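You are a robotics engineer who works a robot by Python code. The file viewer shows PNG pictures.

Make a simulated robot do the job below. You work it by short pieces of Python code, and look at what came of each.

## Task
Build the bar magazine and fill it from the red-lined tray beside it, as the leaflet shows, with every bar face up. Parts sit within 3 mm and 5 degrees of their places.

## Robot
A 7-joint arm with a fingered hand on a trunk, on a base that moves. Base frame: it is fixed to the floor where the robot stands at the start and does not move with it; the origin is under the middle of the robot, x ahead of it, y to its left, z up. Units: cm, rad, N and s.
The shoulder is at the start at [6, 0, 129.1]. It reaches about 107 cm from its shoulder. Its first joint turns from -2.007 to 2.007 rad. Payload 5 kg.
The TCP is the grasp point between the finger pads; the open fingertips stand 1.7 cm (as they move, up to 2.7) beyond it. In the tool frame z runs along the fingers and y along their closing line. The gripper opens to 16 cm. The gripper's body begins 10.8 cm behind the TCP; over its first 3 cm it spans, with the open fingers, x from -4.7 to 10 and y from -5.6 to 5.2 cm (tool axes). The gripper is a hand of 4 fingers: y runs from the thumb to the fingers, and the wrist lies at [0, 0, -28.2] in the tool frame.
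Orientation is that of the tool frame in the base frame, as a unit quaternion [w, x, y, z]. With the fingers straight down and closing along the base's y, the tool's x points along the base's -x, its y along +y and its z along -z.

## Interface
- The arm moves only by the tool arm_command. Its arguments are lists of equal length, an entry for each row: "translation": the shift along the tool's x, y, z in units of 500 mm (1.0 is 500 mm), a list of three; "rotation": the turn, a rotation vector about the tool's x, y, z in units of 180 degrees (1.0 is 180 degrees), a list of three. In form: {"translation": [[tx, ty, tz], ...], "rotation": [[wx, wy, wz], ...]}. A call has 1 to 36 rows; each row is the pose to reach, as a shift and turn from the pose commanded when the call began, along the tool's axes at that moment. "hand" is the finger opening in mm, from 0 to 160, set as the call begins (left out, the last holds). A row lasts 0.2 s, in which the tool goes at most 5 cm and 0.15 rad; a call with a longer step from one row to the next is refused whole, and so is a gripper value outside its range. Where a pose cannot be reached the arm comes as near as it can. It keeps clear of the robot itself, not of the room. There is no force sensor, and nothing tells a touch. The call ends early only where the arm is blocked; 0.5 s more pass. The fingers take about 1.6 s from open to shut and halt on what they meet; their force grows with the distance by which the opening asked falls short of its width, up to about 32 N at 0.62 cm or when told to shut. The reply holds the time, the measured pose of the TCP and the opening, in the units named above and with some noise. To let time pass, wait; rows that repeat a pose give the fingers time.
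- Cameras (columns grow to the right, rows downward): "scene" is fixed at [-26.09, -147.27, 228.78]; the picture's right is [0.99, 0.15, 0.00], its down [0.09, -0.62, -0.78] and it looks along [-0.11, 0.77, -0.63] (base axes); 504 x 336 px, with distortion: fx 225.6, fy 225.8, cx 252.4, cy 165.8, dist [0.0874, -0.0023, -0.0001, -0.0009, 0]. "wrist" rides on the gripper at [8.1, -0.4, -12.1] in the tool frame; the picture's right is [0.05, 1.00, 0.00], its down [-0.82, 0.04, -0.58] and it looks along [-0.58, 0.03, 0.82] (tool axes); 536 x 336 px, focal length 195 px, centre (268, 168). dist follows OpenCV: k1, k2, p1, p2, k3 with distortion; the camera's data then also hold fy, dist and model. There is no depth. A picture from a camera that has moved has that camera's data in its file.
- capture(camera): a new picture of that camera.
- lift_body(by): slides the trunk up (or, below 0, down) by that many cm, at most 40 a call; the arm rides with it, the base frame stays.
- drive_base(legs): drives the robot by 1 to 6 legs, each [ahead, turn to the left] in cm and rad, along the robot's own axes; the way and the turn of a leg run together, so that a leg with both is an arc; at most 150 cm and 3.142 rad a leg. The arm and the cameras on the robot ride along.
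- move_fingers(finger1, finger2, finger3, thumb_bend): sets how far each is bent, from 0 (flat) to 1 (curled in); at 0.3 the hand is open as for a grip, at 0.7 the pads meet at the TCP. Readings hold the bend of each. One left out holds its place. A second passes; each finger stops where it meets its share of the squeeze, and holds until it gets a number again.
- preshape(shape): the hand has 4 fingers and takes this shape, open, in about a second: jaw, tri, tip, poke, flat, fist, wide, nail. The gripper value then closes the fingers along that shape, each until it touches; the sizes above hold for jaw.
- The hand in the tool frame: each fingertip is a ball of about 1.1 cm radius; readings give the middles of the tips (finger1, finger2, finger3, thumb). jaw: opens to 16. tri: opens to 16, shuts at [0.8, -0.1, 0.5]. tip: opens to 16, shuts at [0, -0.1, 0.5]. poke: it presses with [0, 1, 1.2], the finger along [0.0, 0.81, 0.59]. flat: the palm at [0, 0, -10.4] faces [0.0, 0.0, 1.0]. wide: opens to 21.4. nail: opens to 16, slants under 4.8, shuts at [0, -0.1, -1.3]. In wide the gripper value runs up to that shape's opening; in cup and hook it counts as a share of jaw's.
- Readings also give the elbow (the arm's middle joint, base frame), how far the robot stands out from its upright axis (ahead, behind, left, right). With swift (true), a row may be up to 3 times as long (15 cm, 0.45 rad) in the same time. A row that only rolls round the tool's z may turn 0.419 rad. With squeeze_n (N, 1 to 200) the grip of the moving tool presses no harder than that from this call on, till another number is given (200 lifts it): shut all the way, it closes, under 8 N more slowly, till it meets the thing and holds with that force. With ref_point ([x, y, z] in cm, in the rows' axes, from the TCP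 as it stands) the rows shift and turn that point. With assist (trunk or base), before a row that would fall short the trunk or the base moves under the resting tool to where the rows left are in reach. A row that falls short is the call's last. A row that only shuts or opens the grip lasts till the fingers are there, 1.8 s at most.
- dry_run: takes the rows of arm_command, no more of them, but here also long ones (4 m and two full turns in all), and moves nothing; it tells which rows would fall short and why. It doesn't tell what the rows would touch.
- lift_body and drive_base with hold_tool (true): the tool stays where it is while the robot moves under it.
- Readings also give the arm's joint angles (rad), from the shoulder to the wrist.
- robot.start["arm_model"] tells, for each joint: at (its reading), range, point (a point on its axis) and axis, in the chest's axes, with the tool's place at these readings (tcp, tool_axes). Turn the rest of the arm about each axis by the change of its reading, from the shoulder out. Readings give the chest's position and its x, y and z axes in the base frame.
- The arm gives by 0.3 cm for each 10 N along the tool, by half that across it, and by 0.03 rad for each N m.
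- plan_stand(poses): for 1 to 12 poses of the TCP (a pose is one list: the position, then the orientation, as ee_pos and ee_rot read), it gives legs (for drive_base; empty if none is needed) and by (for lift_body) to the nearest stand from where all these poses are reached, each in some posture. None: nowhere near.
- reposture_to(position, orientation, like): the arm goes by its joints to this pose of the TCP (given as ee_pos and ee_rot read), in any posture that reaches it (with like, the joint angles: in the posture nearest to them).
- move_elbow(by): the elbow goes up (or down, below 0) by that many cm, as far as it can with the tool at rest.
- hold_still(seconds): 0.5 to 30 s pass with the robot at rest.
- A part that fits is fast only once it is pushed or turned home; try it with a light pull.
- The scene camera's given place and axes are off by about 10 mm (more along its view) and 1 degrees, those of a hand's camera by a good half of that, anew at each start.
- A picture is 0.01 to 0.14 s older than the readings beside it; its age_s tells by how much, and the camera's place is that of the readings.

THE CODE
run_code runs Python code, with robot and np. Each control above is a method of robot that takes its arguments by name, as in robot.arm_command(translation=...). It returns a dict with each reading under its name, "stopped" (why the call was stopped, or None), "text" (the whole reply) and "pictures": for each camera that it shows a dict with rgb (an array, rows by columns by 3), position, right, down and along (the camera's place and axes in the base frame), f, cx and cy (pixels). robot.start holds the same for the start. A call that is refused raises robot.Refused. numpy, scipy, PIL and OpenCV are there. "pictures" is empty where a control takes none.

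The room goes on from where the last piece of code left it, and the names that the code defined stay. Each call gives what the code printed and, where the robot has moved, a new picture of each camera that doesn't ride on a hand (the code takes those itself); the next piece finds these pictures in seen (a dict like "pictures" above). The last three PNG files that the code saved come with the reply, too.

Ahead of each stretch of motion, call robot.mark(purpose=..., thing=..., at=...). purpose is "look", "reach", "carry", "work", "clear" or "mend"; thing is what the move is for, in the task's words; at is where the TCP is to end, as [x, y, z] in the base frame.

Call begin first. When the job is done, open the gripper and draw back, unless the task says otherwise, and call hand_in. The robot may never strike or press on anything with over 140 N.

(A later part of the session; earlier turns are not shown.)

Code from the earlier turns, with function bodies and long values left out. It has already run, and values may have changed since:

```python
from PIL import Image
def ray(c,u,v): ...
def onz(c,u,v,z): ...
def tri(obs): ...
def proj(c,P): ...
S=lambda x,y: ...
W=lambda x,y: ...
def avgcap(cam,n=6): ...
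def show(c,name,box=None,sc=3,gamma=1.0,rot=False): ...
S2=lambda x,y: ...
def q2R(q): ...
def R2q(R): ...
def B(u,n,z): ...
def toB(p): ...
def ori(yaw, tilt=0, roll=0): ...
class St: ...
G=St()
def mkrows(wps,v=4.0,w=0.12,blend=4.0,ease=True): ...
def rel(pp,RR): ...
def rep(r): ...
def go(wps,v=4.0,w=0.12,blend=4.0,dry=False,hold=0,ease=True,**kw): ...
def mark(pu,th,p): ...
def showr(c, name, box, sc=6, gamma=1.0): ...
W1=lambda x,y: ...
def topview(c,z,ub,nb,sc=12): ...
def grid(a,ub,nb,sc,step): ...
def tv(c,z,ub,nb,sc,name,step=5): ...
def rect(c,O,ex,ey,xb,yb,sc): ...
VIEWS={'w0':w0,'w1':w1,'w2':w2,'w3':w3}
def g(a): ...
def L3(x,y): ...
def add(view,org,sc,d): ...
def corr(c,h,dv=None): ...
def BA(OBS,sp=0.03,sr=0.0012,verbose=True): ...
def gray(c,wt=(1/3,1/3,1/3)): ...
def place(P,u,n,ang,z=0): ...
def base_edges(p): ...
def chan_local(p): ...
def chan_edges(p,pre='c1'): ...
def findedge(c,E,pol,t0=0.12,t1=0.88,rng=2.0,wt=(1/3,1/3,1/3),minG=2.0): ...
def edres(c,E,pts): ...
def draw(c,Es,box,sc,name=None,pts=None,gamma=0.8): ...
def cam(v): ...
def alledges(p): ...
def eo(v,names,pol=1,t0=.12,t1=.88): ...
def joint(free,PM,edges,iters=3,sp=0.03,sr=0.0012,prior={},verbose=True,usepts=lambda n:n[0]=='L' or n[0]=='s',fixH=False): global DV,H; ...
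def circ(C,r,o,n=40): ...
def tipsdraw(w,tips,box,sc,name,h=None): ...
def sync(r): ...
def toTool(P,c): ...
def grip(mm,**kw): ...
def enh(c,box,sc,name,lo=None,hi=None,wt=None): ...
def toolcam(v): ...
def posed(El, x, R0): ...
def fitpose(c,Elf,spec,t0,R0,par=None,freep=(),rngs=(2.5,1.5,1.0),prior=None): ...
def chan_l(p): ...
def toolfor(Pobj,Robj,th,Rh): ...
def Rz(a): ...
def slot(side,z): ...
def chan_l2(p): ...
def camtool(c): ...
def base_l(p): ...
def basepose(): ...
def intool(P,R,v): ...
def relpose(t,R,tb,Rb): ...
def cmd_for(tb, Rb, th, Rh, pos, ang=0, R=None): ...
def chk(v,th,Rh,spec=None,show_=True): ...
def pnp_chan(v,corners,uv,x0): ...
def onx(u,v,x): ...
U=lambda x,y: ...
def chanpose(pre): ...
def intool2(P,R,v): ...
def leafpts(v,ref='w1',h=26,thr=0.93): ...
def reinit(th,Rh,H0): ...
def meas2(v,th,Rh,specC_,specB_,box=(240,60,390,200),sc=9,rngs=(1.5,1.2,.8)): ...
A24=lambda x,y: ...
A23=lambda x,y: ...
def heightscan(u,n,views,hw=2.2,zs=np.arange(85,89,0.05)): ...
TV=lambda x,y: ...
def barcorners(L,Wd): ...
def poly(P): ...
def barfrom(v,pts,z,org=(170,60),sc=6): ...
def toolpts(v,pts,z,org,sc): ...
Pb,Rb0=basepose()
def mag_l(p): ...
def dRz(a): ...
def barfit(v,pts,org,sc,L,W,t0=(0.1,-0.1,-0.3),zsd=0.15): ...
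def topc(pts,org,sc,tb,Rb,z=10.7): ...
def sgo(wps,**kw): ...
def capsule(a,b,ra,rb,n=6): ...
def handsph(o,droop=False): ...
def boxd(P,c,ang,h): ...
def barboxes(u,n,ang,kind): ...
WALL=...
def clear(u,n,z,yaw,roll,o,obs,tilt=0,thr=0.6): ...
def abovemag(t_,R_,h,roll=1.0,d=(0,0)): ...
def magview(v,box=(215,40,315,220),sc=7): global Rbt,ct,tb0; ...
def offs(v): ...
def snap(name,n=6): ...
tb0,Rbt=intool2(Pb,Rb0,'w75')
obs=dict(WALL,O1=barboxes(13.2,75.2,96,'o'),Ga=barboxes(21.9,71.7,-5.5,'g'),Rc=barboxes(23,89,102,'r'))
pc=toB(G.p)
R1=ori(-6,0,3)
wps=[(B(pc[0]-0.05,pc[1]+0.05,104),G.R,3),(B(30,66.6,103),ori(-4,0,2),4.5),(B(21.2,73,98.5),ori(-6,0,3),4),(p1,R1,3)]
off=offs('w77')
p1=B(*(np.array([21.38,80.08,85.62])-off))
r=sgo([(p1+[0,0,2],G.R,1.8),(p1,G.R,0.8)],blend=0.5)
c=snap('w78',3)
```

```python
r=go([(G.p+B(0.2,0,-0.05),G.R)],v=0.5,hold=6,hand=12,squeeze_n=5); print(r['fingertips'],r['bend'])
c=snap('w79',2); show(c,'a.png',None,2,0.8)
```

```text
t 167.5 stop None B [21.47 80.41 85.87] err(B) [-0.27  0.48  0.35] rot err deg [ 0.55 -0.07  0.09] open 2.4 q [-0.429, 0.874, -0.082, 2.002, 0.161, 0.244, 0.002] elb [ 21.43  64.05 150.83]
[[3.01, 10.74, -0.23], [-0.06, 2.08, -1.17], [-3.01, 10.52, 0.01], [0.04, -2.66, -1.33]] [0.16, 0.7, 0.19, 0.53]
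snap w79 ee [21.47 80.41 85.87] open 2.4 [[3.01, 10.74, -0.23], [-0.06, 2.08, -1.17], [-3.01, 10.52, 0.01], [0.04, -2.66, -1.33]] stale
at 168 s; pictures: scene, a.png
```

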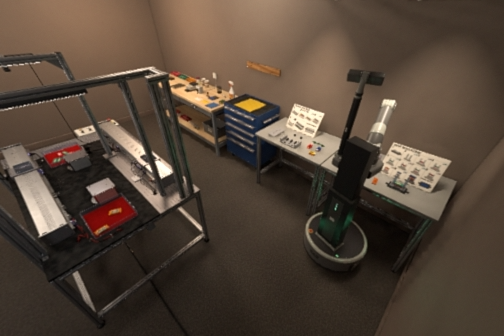

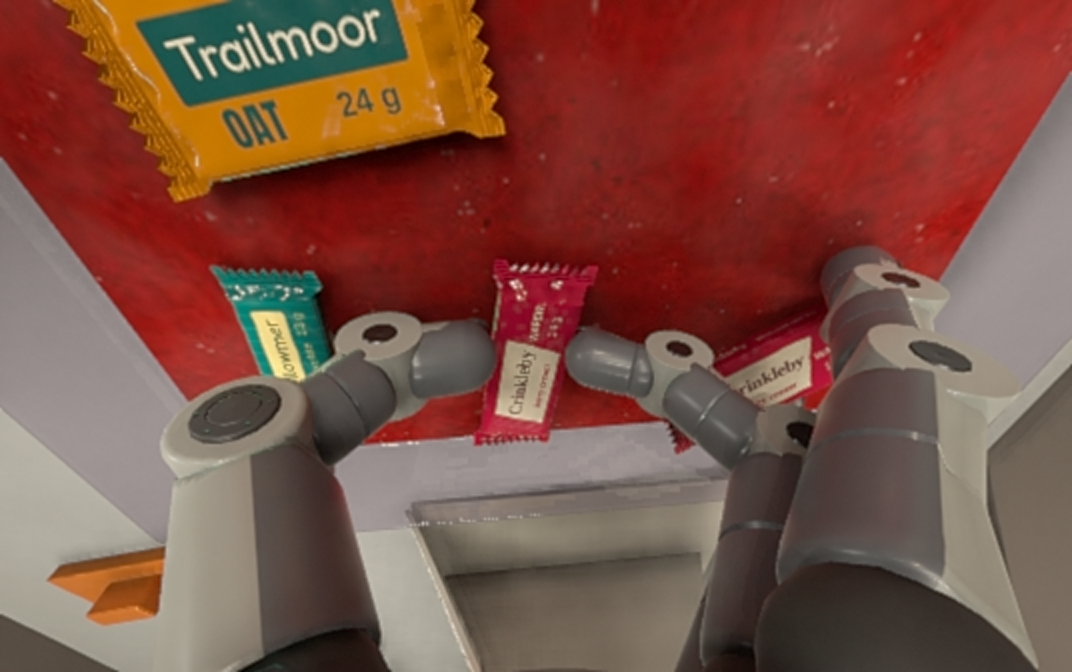

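```python
c=snap('w80',4); a1=enh(VIEWS['w78'],(300,120,480,250),4,None,0,200); a2=enh(c,(300,120,480,250),4,None,0,200); Image.fromarray(np.vstack([a1,a2])).save('a.png')
```

```text
snap w80 ee [21.47 80.41 85.87] open 2.4 [[3.01, 10.74, -0.23], [-0.06, 2.08, -1.17], [-3.01, 10.52, 0.01], [0.04, -2.66, -1.33]] stale
at 168 s; pictures: a.png
```

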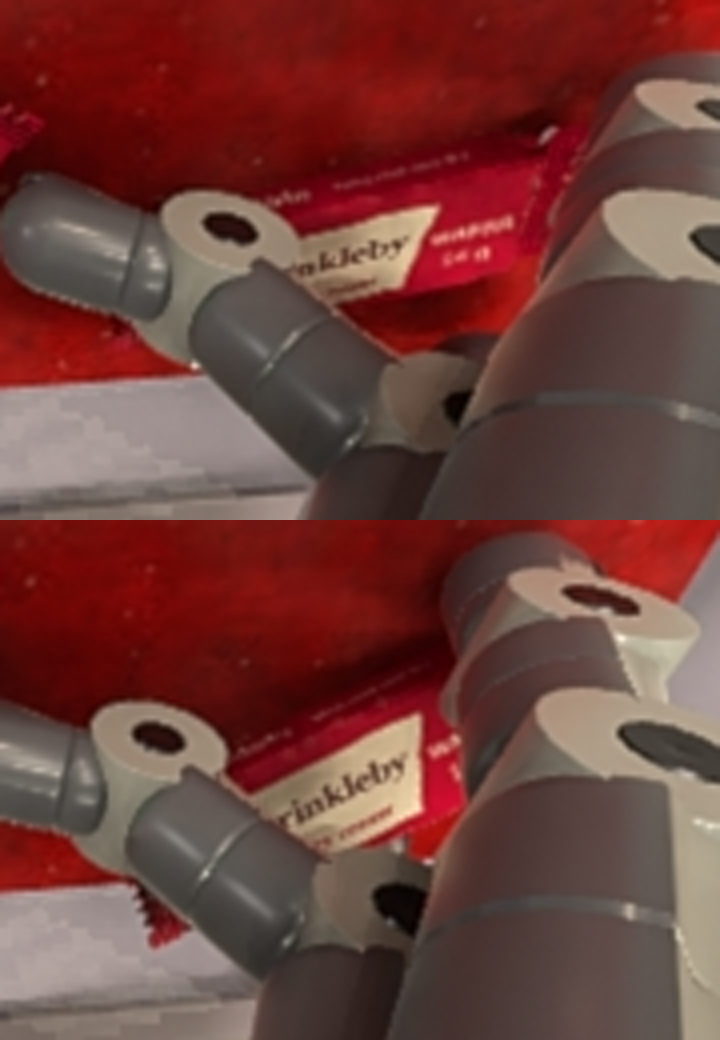

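```python
mark('carry','red bar',B(52.3,61.2,99.3))
r=go([(G.p+B(-0.5,0.2,2.2),G.R)],v=0.55); print(r['fingertips'],r['bend'])
c=snap('w81',3); show(c,'a.png',None,2,0.8)
```

```text
t 169.5 stop None B [21.08 80.26 87.78] err(B) [-0.16  0.13  0.06] rot err deg [ 0.05  0.04 -0.01] open 2.06 q [-0.449, 0.827, -0.096, 2.012, 0.145, 0.3, 0.0] elb [ 21.03  62.79 152.03]
[[2.93, 10.01, 0.22], [-0.04, 1.99, -1.15], [-2.98, 10.02, 0.25], [0.0, -2.37, -1.41]] [0.23, 0.71, 0.23, 0.55]
snap w81 ee [21.08 80.26 87.78] open 2.06 [[2.93, 10.01, 0.22], [-0.04, 1.99, -1.15], [-2.98, 10.02, 0.25], [0.0, -2.37, -1.41]] stale
at 169 s; pictures: scene, a.png
```

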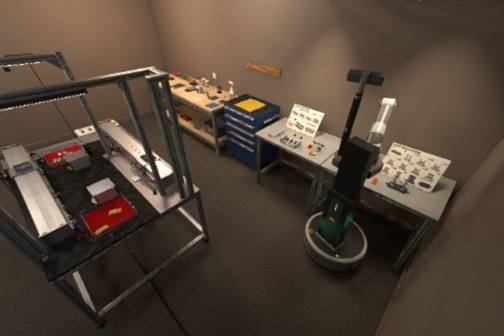

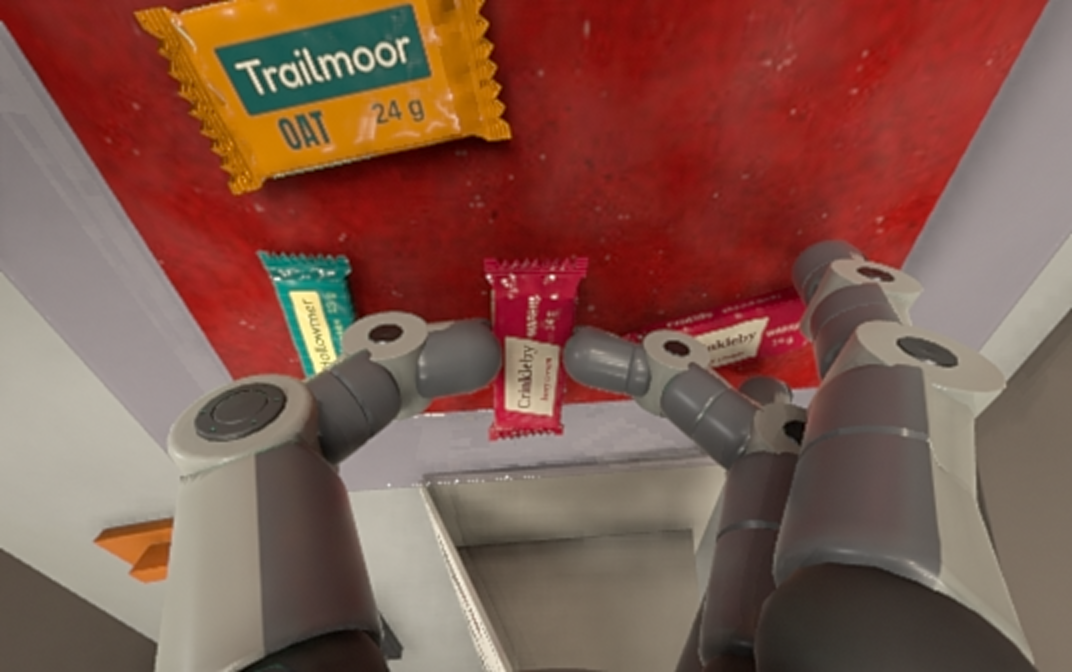

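```python
enh(VIEWS['w81'],(225,115,310,235),9,'a.png',0,140)
```

```text
at 169 s; pictures: a.png
```

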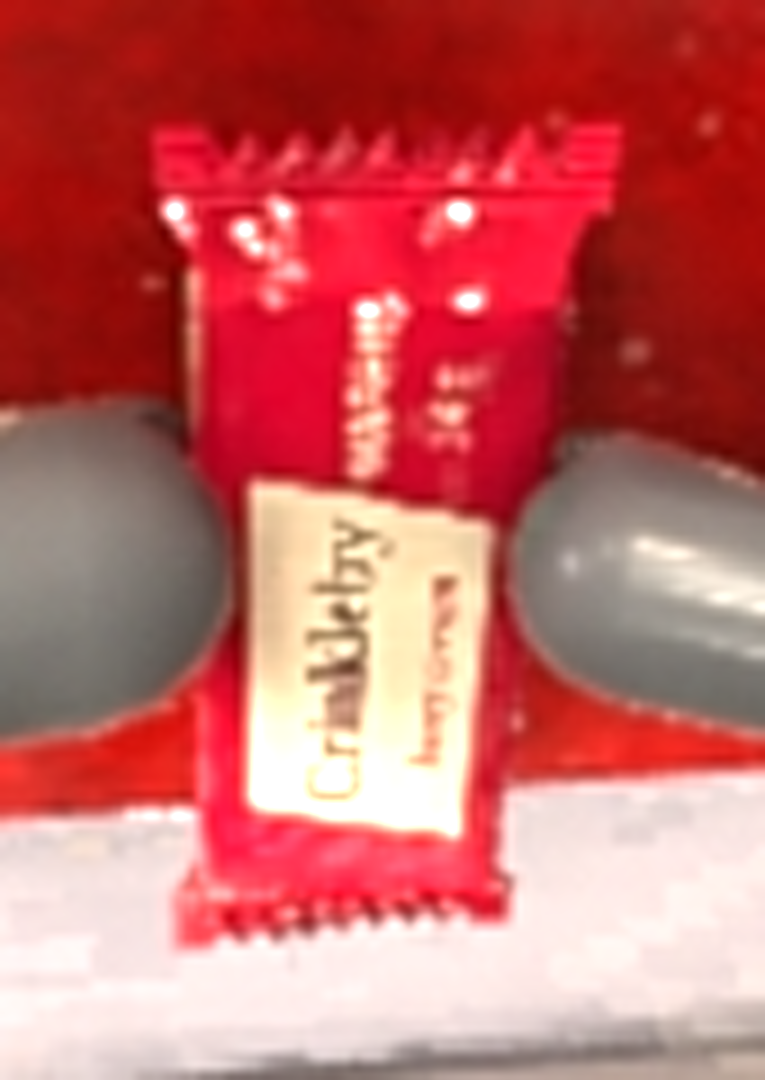

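```python
tg,Rg,Pg=barfit('w81',[(152,126),(624,124),(508,921),(176,948)],(225,115),9,8.75,3.33,(-1.2,-0.1,-0.4),0.12)
p1,R1=abovemag(tg,Rg,11.9,roll=4); p1=p1+B(0.25,-0.15,-0.1)
wps=[(B(20.5,79,93.5),ori(-6,0,3),2),(B(22,71.5,99.5),ori(-5,0,3.5),3.5),(B(31,66.5,103),ori(-4,0,4),4),(p1+B(-4.5,0.8,3),ori(-2,0,4),3.5),(p1,R1,2)]
r=sgo(wps,blend=4); print(r['fingertips'],r['bend'])
c=snap('w82'); magview('w82',(215,60,315,240)); print('bar in mag',Rbt.inv().apply(tg-tb0))
```

```text
bar t [-1.03 -0.07 -0.42] rot [ 7.5   1.15 -0.03] res [ 0.09  0.12 -0.08 -0.14 -0.01  0.16 -0.02 -0.14]
17 rows: every row is in reach
fingertips at the last pose, as now bent (base frame): [[81.5, 29.8, 99.6], [79.1, 21.5, 100.4], [86.3, 26.3, 99.5], [76.5, 18.0, 100.3]]
t 173.3 stop None B [52.17 61.12 99.01] err(B) [-0.33  0.03 -0.02] rot err deg [0.06 0.11 0.  ] open 2.06 q [0.436, 0.41, -0.103, 2.4, 0.232, 0.339, -1.105] elb [ 40.11  47.82 162.7 ]
[[2.93, 10.01, 0.22], [-0.04, 1.99, -1.15], [-2.98, 10.02, 0.25], [0.0, -2.37, -1.41]] [0.23, 0.71, 0.23, 0.55]
snap w82 ee [52.17 61.12 99.01] open 2.06 [[2.93, 10.01, 0.22], [-0.04, 1.99, -1.15], [-2.98, 10.02, 0.25], [0.0, -2.37, -1.41]] stale
bar in mag [-0.12  0.01 11.79]
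at 173 s; pictures: scene, a.png
```

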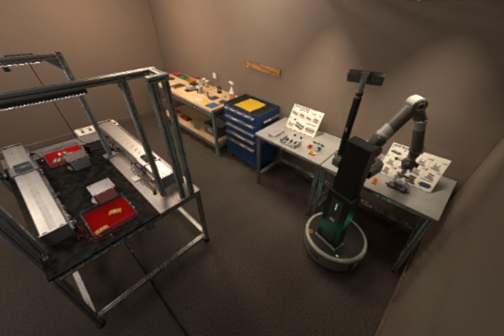

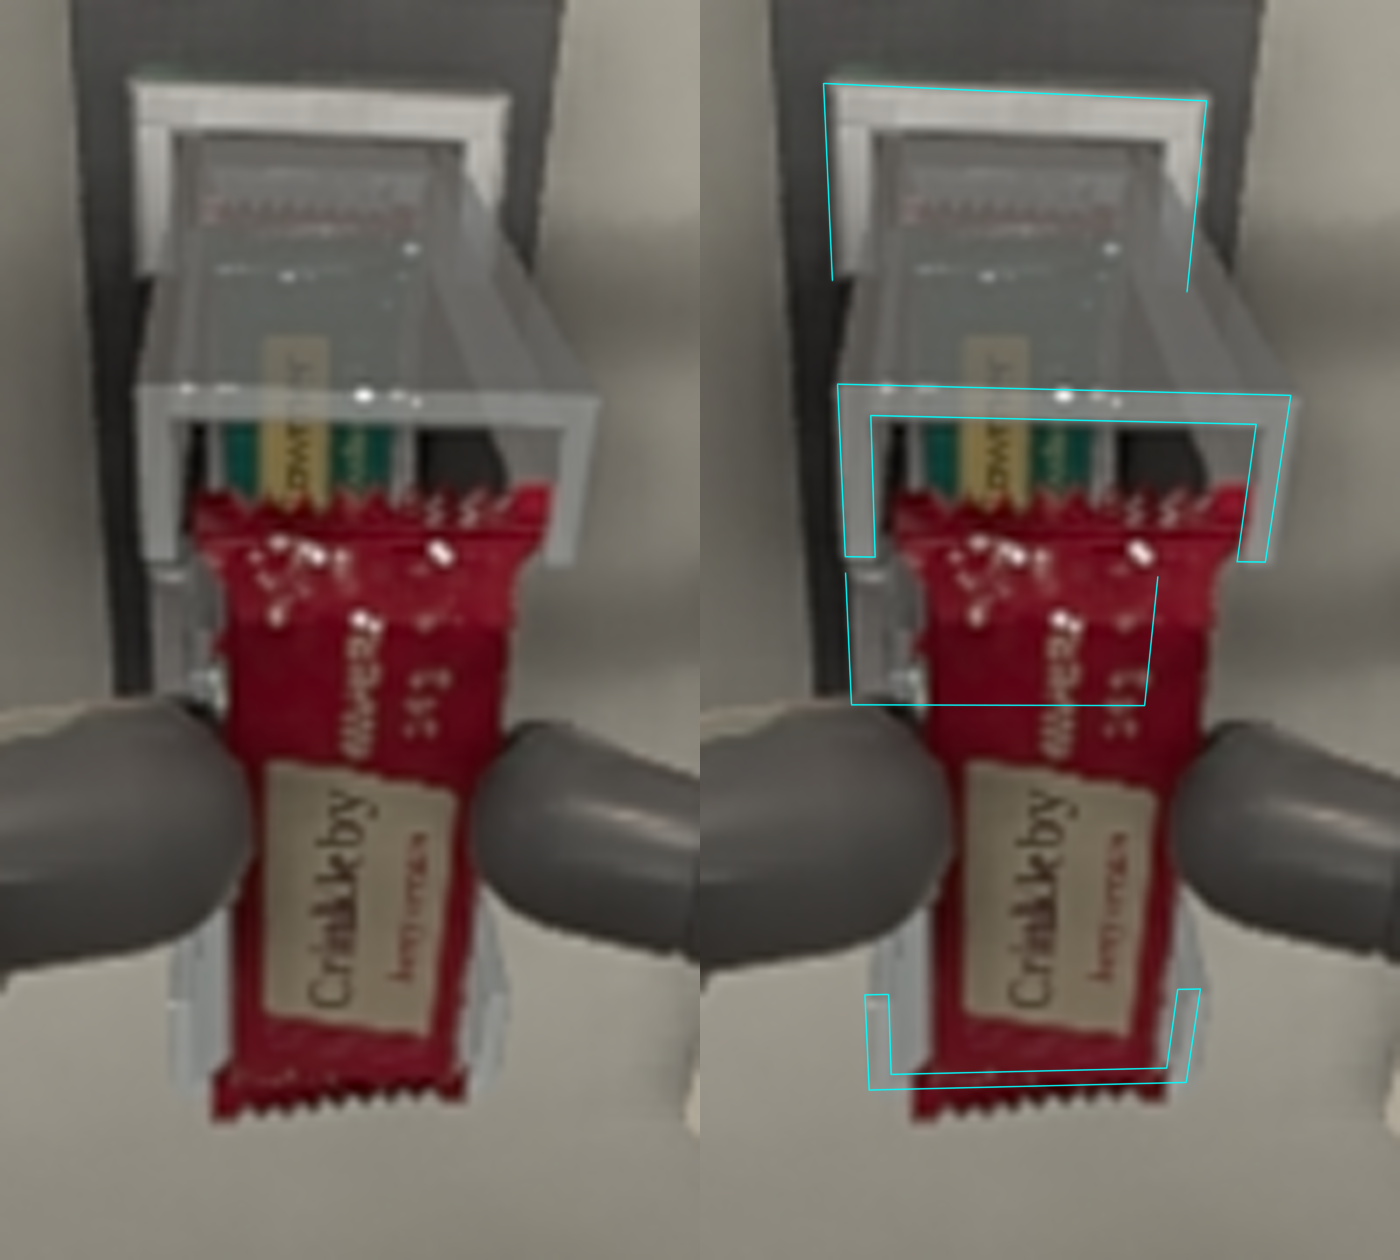

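```python
tg,Rg,Pg=barfit('w82',[(190,486),(555,483),(466,1102),(212,1122)],(215,60),7,8.75,3.33,(-1.1,-0.1,-0.4),0.12)
print(Rbt.inv().apply(Pg-tb0).round(2))
print(topc([(172,417),(563,426),(177,562),(545,566),(172,1094),(497,1088),(168,1001),(510,993)],(215,60),7,tb0,Rbt).round(2))
```

```text
bar t [-1.08 -0.04 -0.38] rot [ 7.37  1.09 -0.23] res [ 0.06  0.09 -0.04 -0.08  0.24  0.07 -0.26 -0.07]
[[-4.44 -1.65 11.94]
 [-4.47  1.67 11.76]
 [ 4.28  1.73 11.57]
 [ 4.31 -1.59 11.75]]
[[-4.59 -1.86 10.7 ]
 [-4.59  1.94 10.7 ]
 [-3.05 -1.85 10.7 ]
 [-3.06  1.96 10.7 ]
 [ 4.99 -2.14 10.7 ]
 [ 5.03  2.33 10.7 ]
 [ 3.22 -2.13 10.7 ]
 [ 3.18  2.31 10.7 ]]
at 173 s; pictures: none, as the robot has not moved
```

```python
p0=G.p+B(0.06,-0.06,-0.5); p1=p0+[0,0,-1.6]
mark('carry','red bar',p0+[0,0,-7.6])
r=go([(p0,G.R,0.5),(p1,G.R,0.6)],blend=0.2,ease=False); print(r['fingertips'])
c=snap('w83',3); magview('w83',(210,70,320,250),6); print('bar in mag',Rbt.inv().apply(tg-tb0))
```

```text
t 174.5 stop None B [52.3  61.18 96.89] err(B) [-0.26  0.15 -0.04] rot err deg [0.1 0.  0. ] open 2.06 q [0.473, 0.466, -0.066, 2.396, 0.271, 0.274, -1.115] elb [ 41.52  48.77 161.62]
[[2.93, 10.01, 0.22], [-0.04, 1.99, -1.15], [-2.98, 10.02, 0.25], [0.0, -2.37, -1.41]]
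snap w83 ee [52.3  61.18 96.89] open 2.06 [[2.93, 10.01, 0.22], [-0.04, 1.99, -1.15], [-2.98, 10.02, 0.25], [0.0, -2.37, -1.41]] stale
bar in mag [ 0.05 -0.12  9.74]
at 174 s; pictures: scene, a.png
```

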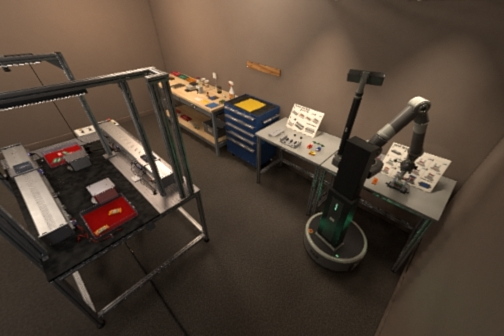

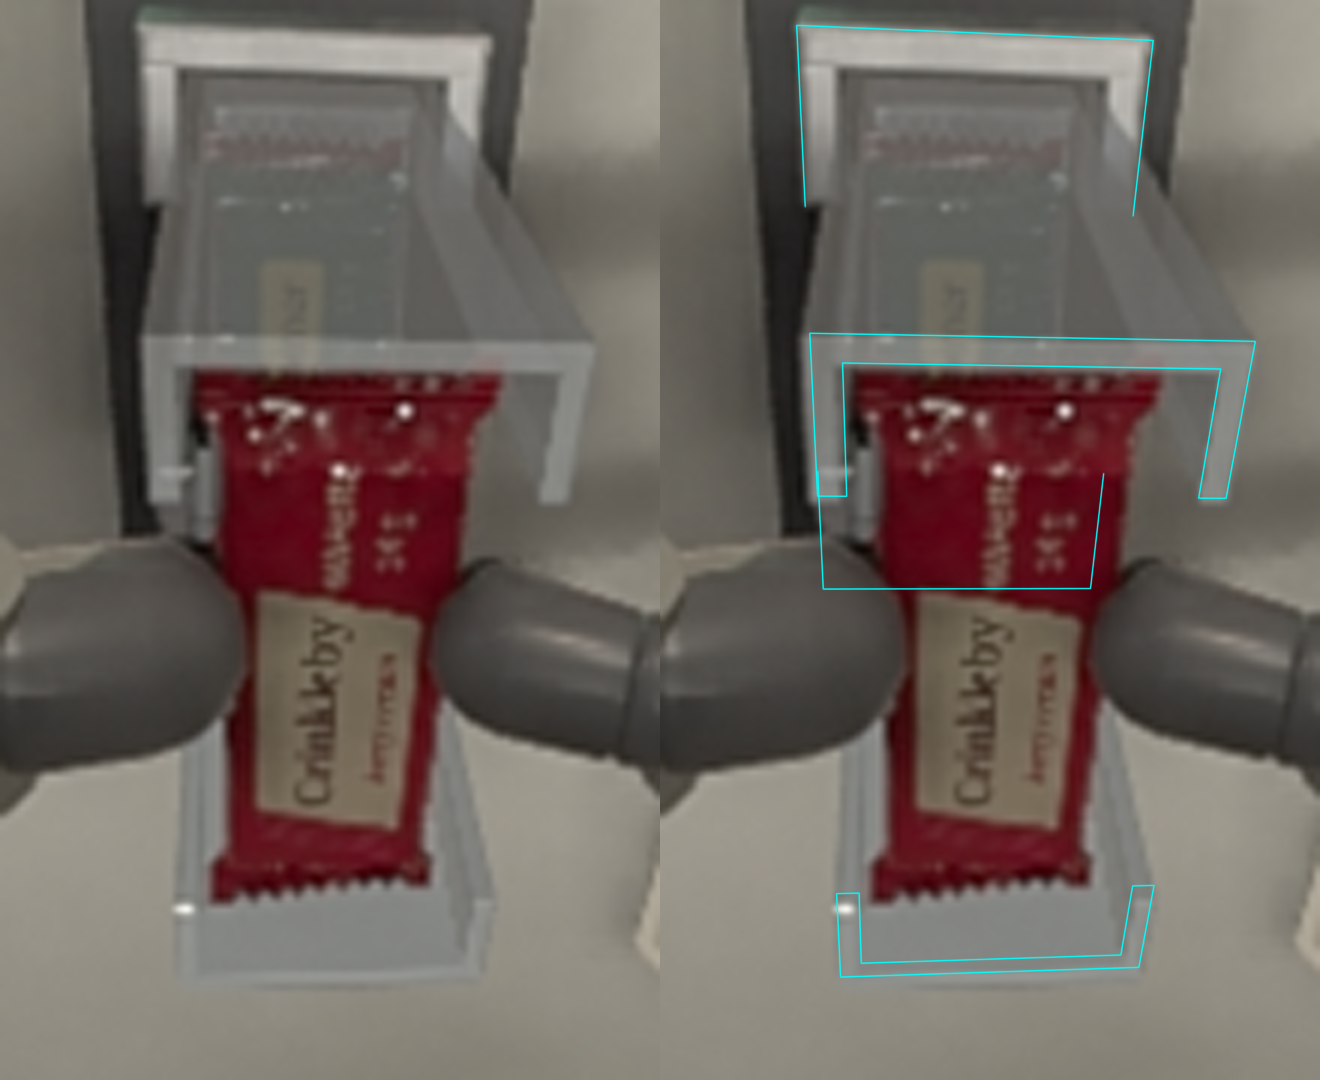

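```python
p1=G.p+B(-0.03,0.05,-6.15)
r=go([(p1,G.R,1.5)]); print(r['fingertips'])
c=snap('w84',3); ct=toolcam('w84'); tb0,Rbt=intool2(Pb,Rb0,'w84'); bm=Rbt.inv().apply(tg-tb0); print('bar in mag',bm); a1=enh(c,(190,90,350,260),4,'a.png')
```

```text
t 176.0 stop None B [52.43 61.31 90.91] err(B) [-0.1   0.23  0.13] rot err deg [-0.05  0.08  0.  ] open 2.17 q [0.559, 0.649, 0.026, 2.356, 0.333, 0.105, -1.107] elb [ 46.84  51.83 157.45]
[[2.93, 10.01, 0.22], [-0.07, 2.03, -1.21], [-2.98, 10.02, 0.25], [0.0, -2.37, -1.41]]
snap w84 ee [52.43 61.31 90.91] open 2.17 [[2.93, 10.01, 0.22], [-0.07, 2.03, -1.21], [-2.98, 10.02, 0.25], [0.0, -2.37, -1.41]] stale
bar in mag [0.1  0.1  3.61]
at 176 s; pictures: scene, a.png
```

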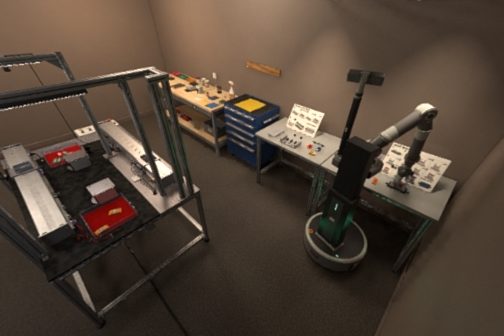

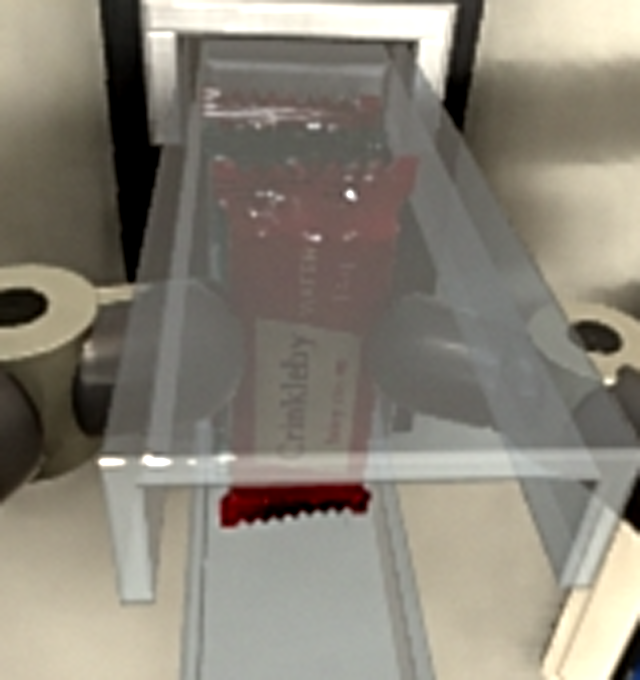

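```python
mark('clear','red bar',G.p+[0,0,13])
r=grip(38)
c=snap('w85',4); a2=enh(c,(190,90,350,260),4,None); Image.fromarray(np.hstack([a1,a2])).save('a.png')
```

```text
t 177.6 stop None B [52.32 61.21 90.72] err(B) [-0.21  0.12 -0.06] rot err deg [0.1 0.  0. ] open 3.72 q [0.562, 0.653, 0.03, 2.358, 0.335, 0.099, -1.107] elb [ 46.7   52.14 157.32]
[[2.92, 12.33, -1.37], [-0.02, 2.85, -1.32], [-2.93, 12.27, -1.25], [-0.03, -3.17, -1.39]] [0.02, 0.65, 0.03, 0.5]
snap w85 ee [52.32 61.21 90.72] open 3.72 [[2.92, 12.33, -1.37], [-0.02, 2.85, -1.32], [-2.93, 12.27, -1.25], [-0.03, -3.17, -1.39]] stale
at 178 s; pictures: scene, a.png
```

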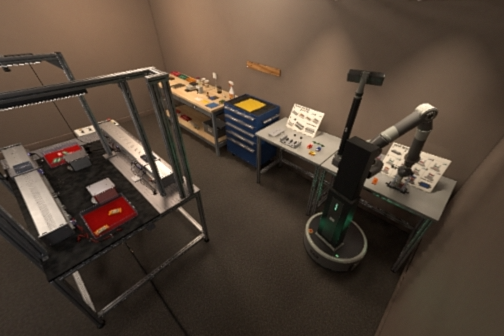

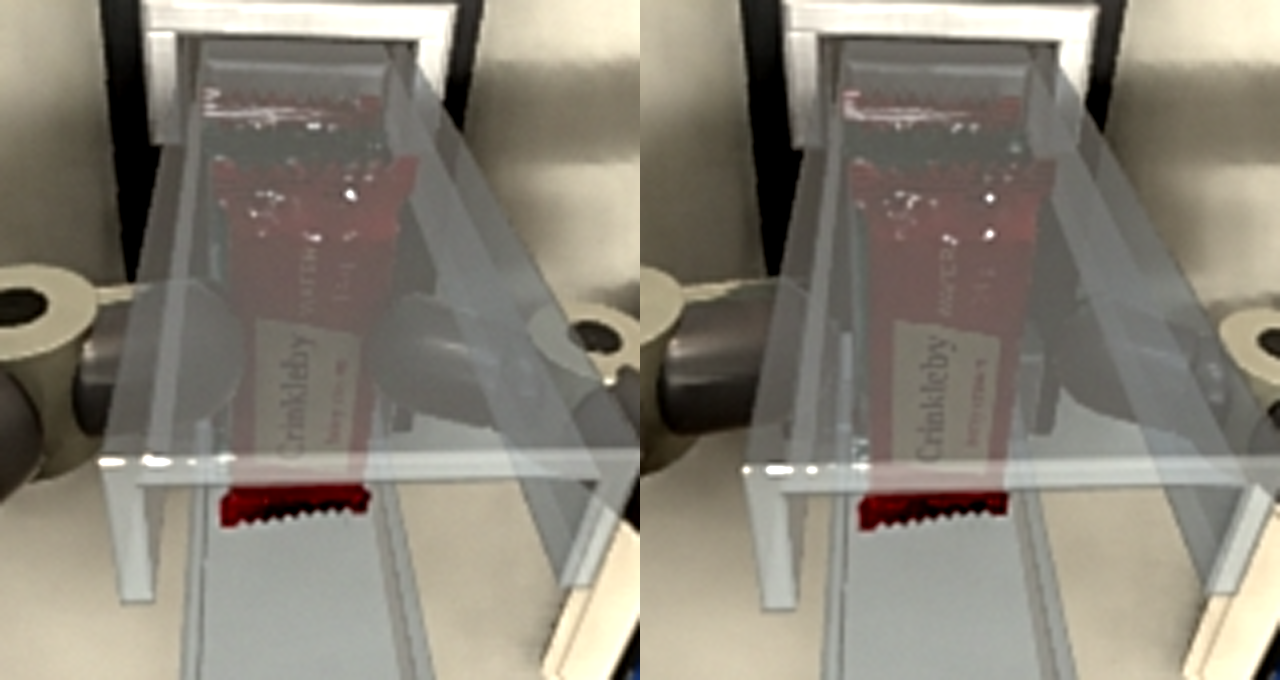

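```python
pc=toB(G.p); R1=ori(18,0,1); p1=B(21.1,76.0,92.6)
wps=[(B(pc[0]-0.05,pc[1],104.3),G.R,3),(B(30,67,103.5),ori(8,0,2),4.5),(B(21.5,74,98.5),ori(17,0,1),4),(p1,R1,3)]
mark('reach','green bar',B(21,76,87.8))
r=sgo(wps,blend=3,hand=130); print(r['fingertips'],r['bend'])
c=snap('w86'); show(c,'b.png',None,2,0.8); a=tv(cam('w86'),86.1,(8,34),(63,97),30,'a.png',2)
```

```text
16 rows: every row is in reach
fingertips at the last pose, as now bent (base frame): [[61.7, 62.9, 94.3], [61.7, 53.0, 93.9], [67.4, 61.1, 94.2], [59.9, 47.2, 94.0]]
t 181.3 stop None B [20.79 75.84 92.83] err(B) [-0.31 -0.16  0.23] rot err deg [-0.08 -0.    0.08] open 12.99 q [-0.4, 0.665, -0.028, 2.147, -0.023, 0.365, -0.297] elb [ 22.86  59.08 157.18]
[[3.02, 12.29, -1.25], [0.01, 7.49, 0.64], [-2.96, 12.38, -1.53], [-0.02, -7.81, 0.34]] [0.02, 0.38, 0.02, 0.38]
snap w86 ee [20.79 75.84 92.83] open 12.99 [[3.02, 12.29, -1.25], [0.01, 7.49, 0.64], [-2.96, 12.38, -1.53], [-0.02, -7.81, 0.34]] stale
at 181 s; pictures: scene, b.png, a.png
```

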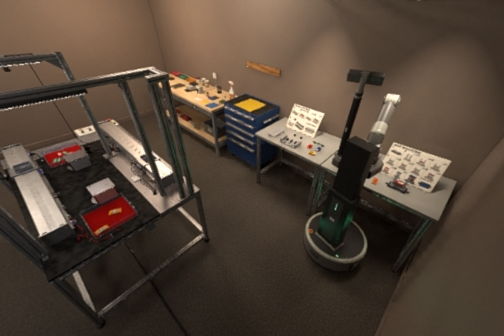

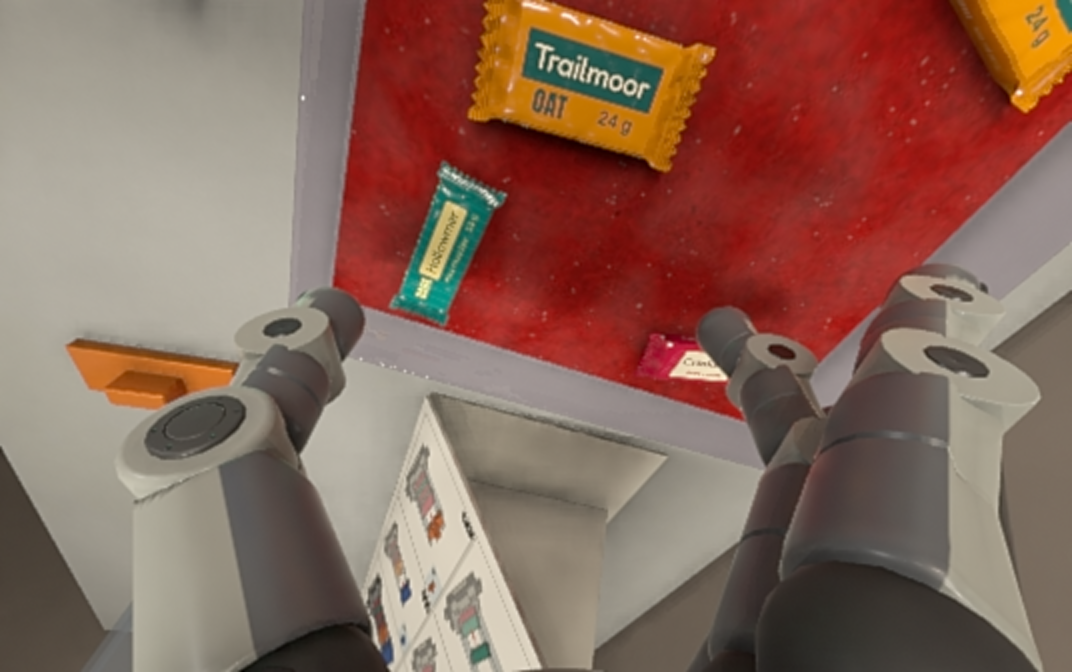

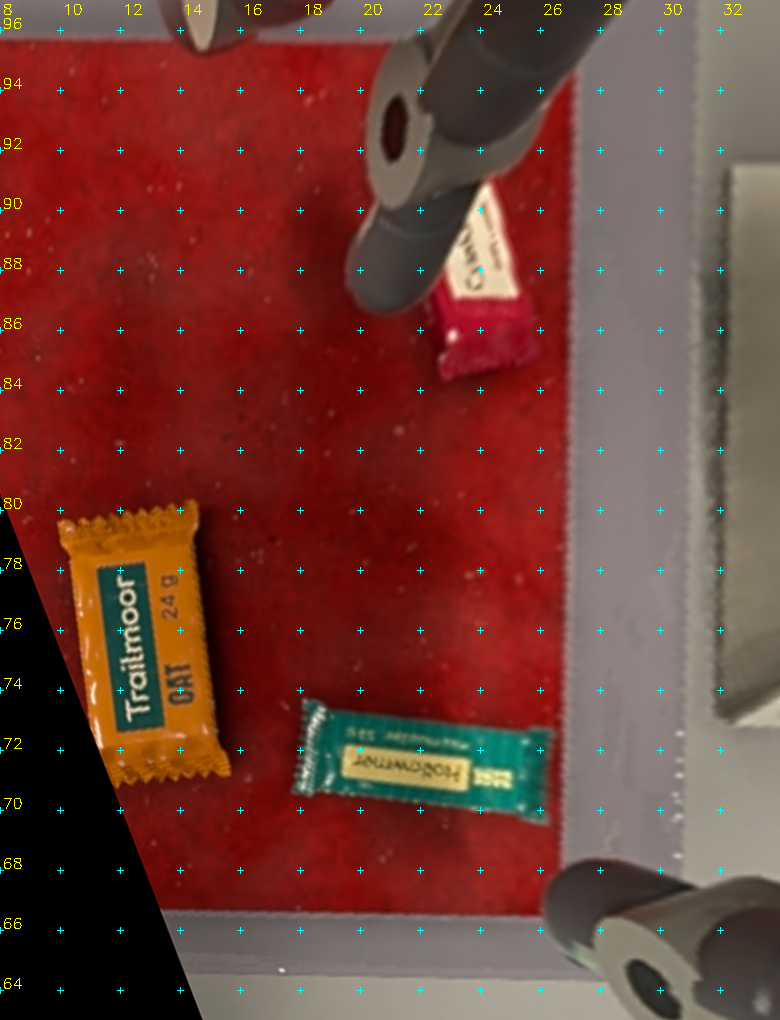

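```python
off=offs('w86'); print(off)
p1=B(*(np.array([21.15,75.93,87.8])-off))
r=sgo([(p1+[0,0,3.2],G.R,1.2),(p1,G.R,1.0)],blend=0.8); print(r['fingertips'])
c=snap('w87',3); show(c,'b.png',None,2,0.8)
```

```text
[-0.38 -0.05  0.23]
6 rows: every row is in reach
fingertips at the last pose, as now bent (base frame): [[62.0, 62.6, 89.2], [63.4, 57.2, 87.1], [67.7, 60.9, 89.4], [58.9, 42.5, 87.1]]
t 182.8 stop None B [21.29 76.06 87.8 ] err(B) [-0.25  0.08  0.23] rot err deg [-0.08 -0.    0.08] open 12.99 q [-0.375, 0.796, -0.014, 2.108, 0.003, 0.257, -0.281] elb [ 22.83  62.68 153.27]
[[3.02, 12.29, -1.25], [0.01, 7.49, 0.64], [-2.96, 12.38, -1.53], [-0.02, -7.81, 0.34]]
snap w87 ee [21.29 76.06 87.8 ] open 12.99 [[3.02, 12.29, -1.25], [0.01, 7.49, 0.64], [-2.96, 12.38, -1.53], [-0.02, -7.81, 0.34]] stale
at 183 s; pictures: scene, b.png
```

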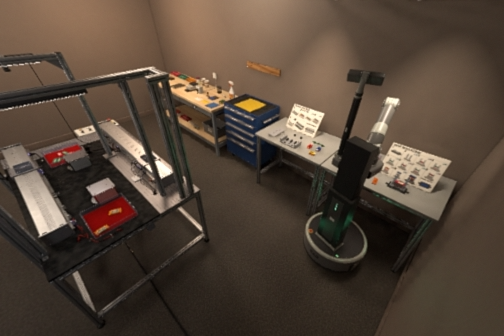

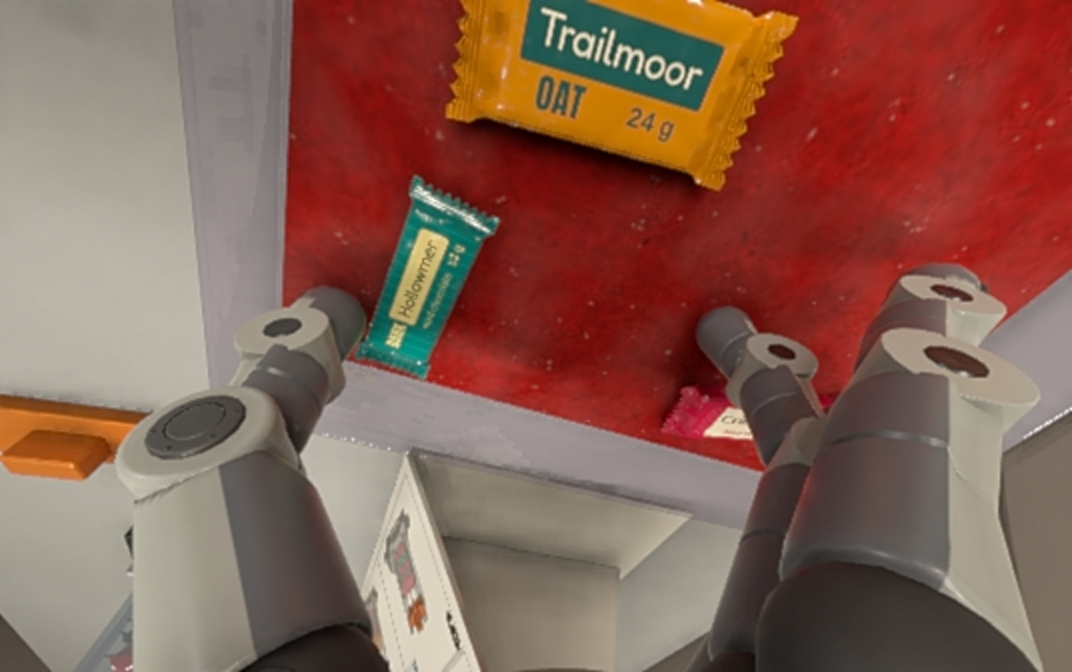

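```python
yd=G.R.apply([0,1,0]); yd[2]=0; p1=G.p+4.8*yd
mark('work','green bar',p1)
r=sgo([(p1,G.R)],v=0.9); print(r['fingertips'])
c=snap('w88',3); show(c,'b.png',None,2,0.8); a=tv(cam('w88'),86.1,(8,34),(63,97),30,'a.png',2)
```

```text
7 rows: every row is in reach
fingertips at the last pose, as now bent (base frame): [[63.4, 67.2, 89.2], [64.8, 61.7, 87.1], [69.1, 65.5, 89.4], [60.3, 47.1, 87.1]]
t 184.6 stop None B [19.88 80.83 87.7 ] err(B) [-0.17  0.28  0.13] rot err deg [-0.08 -0.    0.08] open 13.0 q [-0.396, 0.846, -0.023, 1.957, -0.028, 0.377, -0.295] elb [ 22.63  63.71 151.61]
[[3.02, 12.29, -1.25], [0.01, 7.49, 0.64], [-2.96, 12.38, -1.53], [-0.02, -7.81, 0.34]]
snap w88 ee [19.88 80.83 87.7 ] open 13.0 [[3.02, 12.29, -1.25], [0.01, 7.49, 0.64], [-2.96, 12.38, -1.53], [-0.02, -7.81, 0.34]] stale
at 185 s; pictures: scene, b.png, a.png
```

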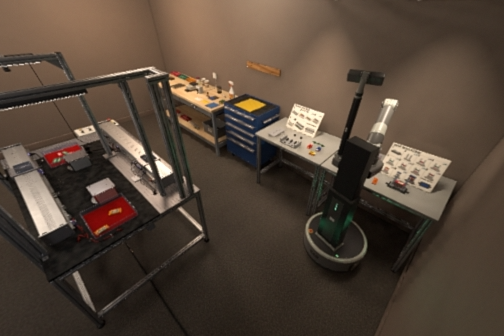

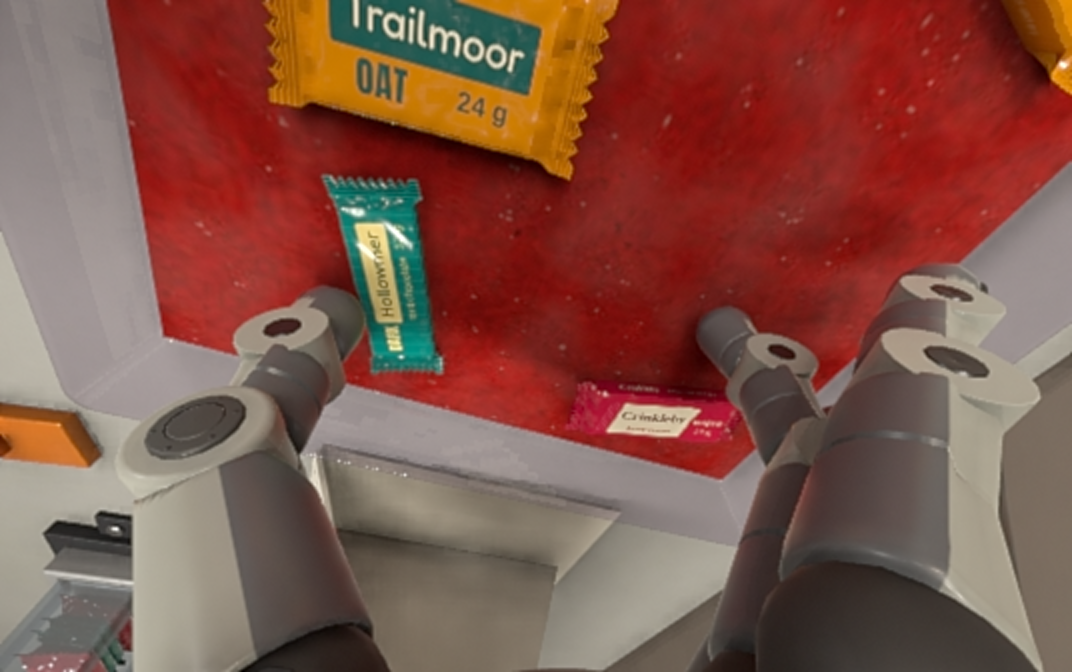

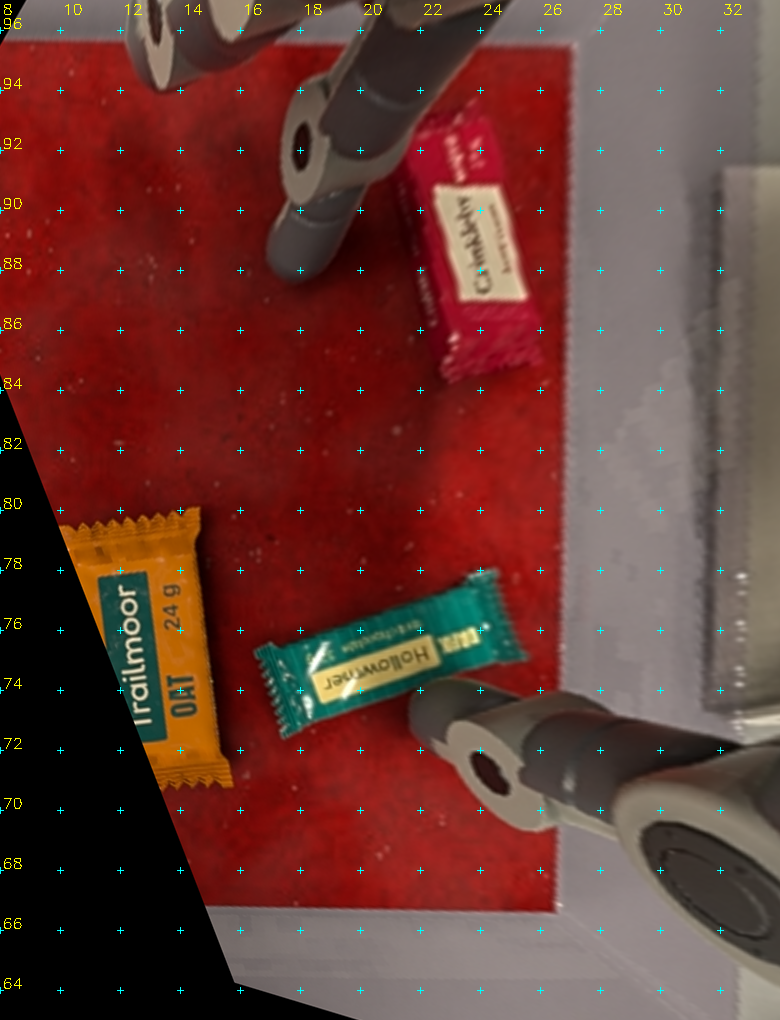

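```python
off=offs('w88'); print(off)
pe=B(*(np.array([21.0,75.3,87.8])-off)); pm_=G.p+(pe-G.p)*0.62+[0,0,0.8]
mark('reach','green bar',B(21,75.3,85.7))
r=sgo([(pm_,ori(18.3,0,2),0.9),(pe,ori(18.5,0,3),0.6)],blend=1.0,hand=35,squeeze_n=15); print(r['fingertips'],r['bend'])
c=snap('w89',3); show(c,'a.png',(170,70,400,260),4,0.8)
```

```text
[-0.17  0.22  0.13]
9 rows: every row is in reach
fingertips at the last pose, as now bent (base frame): [[61.0, 62.0, 89.7], [62.5, 56.7, 87.5], [66.8, 60.4, 89.9], [58.2, 42.0, 87.0]]
t 186.9 stop None B [21.01 75.12 87.6 ] err(B) [-0.15  0.04 -0.07] rot err deg [-0.03  0.09 -0.08] open 4.05 q [-0.365, 0.782, 0.002, 2.166, 0.021, 0.162, -0.26] elb [ 23.62  62.22 153.73]
[[2.98, 11.97, -1.09], [0.0, 2.47, -1.2], [-3.02, 12.34, -1.46], [-0.04, -3.42, -1.24]] [0.04, 0.68, 0.01, 0.5]
snap w89 ee [21.01 75.12 87.6 ] open 4.05 [[2.98, 11.97, -1.09], [0.0, 2.47, -1.2], [-3.02, 12.34, -1.46], [-0.04, -3.42, -1.24]] stale
at 187 s; pictures: scene, a.png
```

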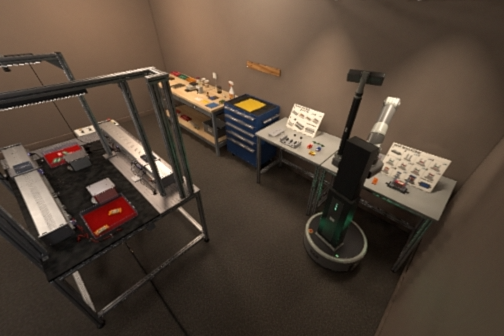

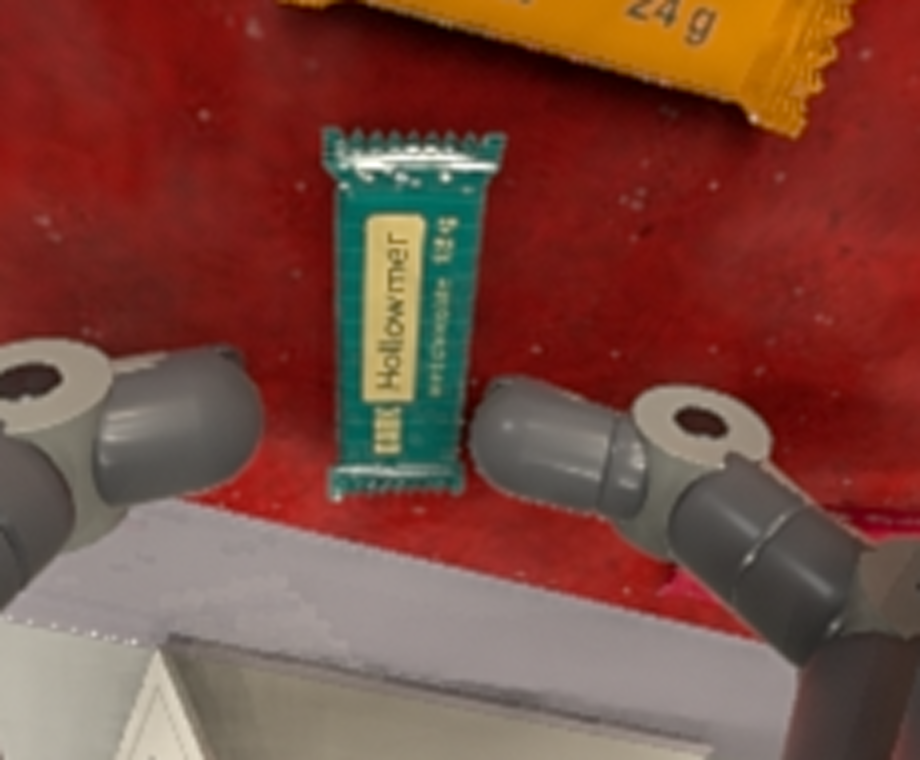

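```python
P=toolpts('w89',[(323,127),(506,134),(464,494),(329,499)],1.55,(170,70),4); print(P.round(2),P.mean(0))
N=toolpts('w89',[(242,357),(489,385)],-0.25,(170,70),4); print(N.round(2))
dy=P.mean(0)[1]+0.09-N.mean(0)[1]; dx=P.mean(0)[0]; print(dx,dy)
d=G.R.apply([dx,dy-0.1,0]); d[2]=0
p1=G.p+d+[0,0,-2.02]
r=sgo([(G.p+d+[0,0,-0.8],G.R,0.7),(p1,G.R,0.5)],blend=0.4); print(r['fingertips'],r['bend'])
c=snap('w90',3); show(c,'a.png',(170,70,400,260),4,0.8)
```

```text
[[ 4.35 -1.33  1.55]
 [ 4.39  1.82  1.55]
 [-3.98  1.98  1.55]
 [-4.29 -1.18  1.55]] [0.12 0.32 1.55]
[[ 0.77 -2.64 -0.25]
 [ 0.38  1.83 -0.25]]
0.11749639888395835 0.8171038847042329
5 rows: every row is in reach
fingertips at the last pose, as now bent (base frame): [[61.0, 62.5, 87.5], [61.2, 52.5, 87.1], [66.9, 61.1, 87.8], [59.5, 46.9, 86.8]]
t 188.3 stop None B [20.5  75.7  85.62] err(B) [-0.33 -0.02 -0.03] rot err deg [-0.03  0.09 -0.08] open 3.53 q [-0.374, 0.84, 0.003, 2.124, 0.028, 0.145, -0.25] elb [ 22.98  63.76 151.83]
[[3.01, 12.55, -1.49], [0.02, 2.85, -1.25], [-3.05, 12.19, -1.2], [-0.01, -2.95, -1.36]] [0.01, 0.66, 0.03, 0.51]
snap w90 ee [20.5  75.7  85.62] open 3.53 [[3.01, 12.55, -1.49], [0.02, 2.85, -1.25], [-3.05, 12.19, -1.2], [-0.01, -2.95, -1.36]] stale
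at 188 s; pictures: scene, a.png
```

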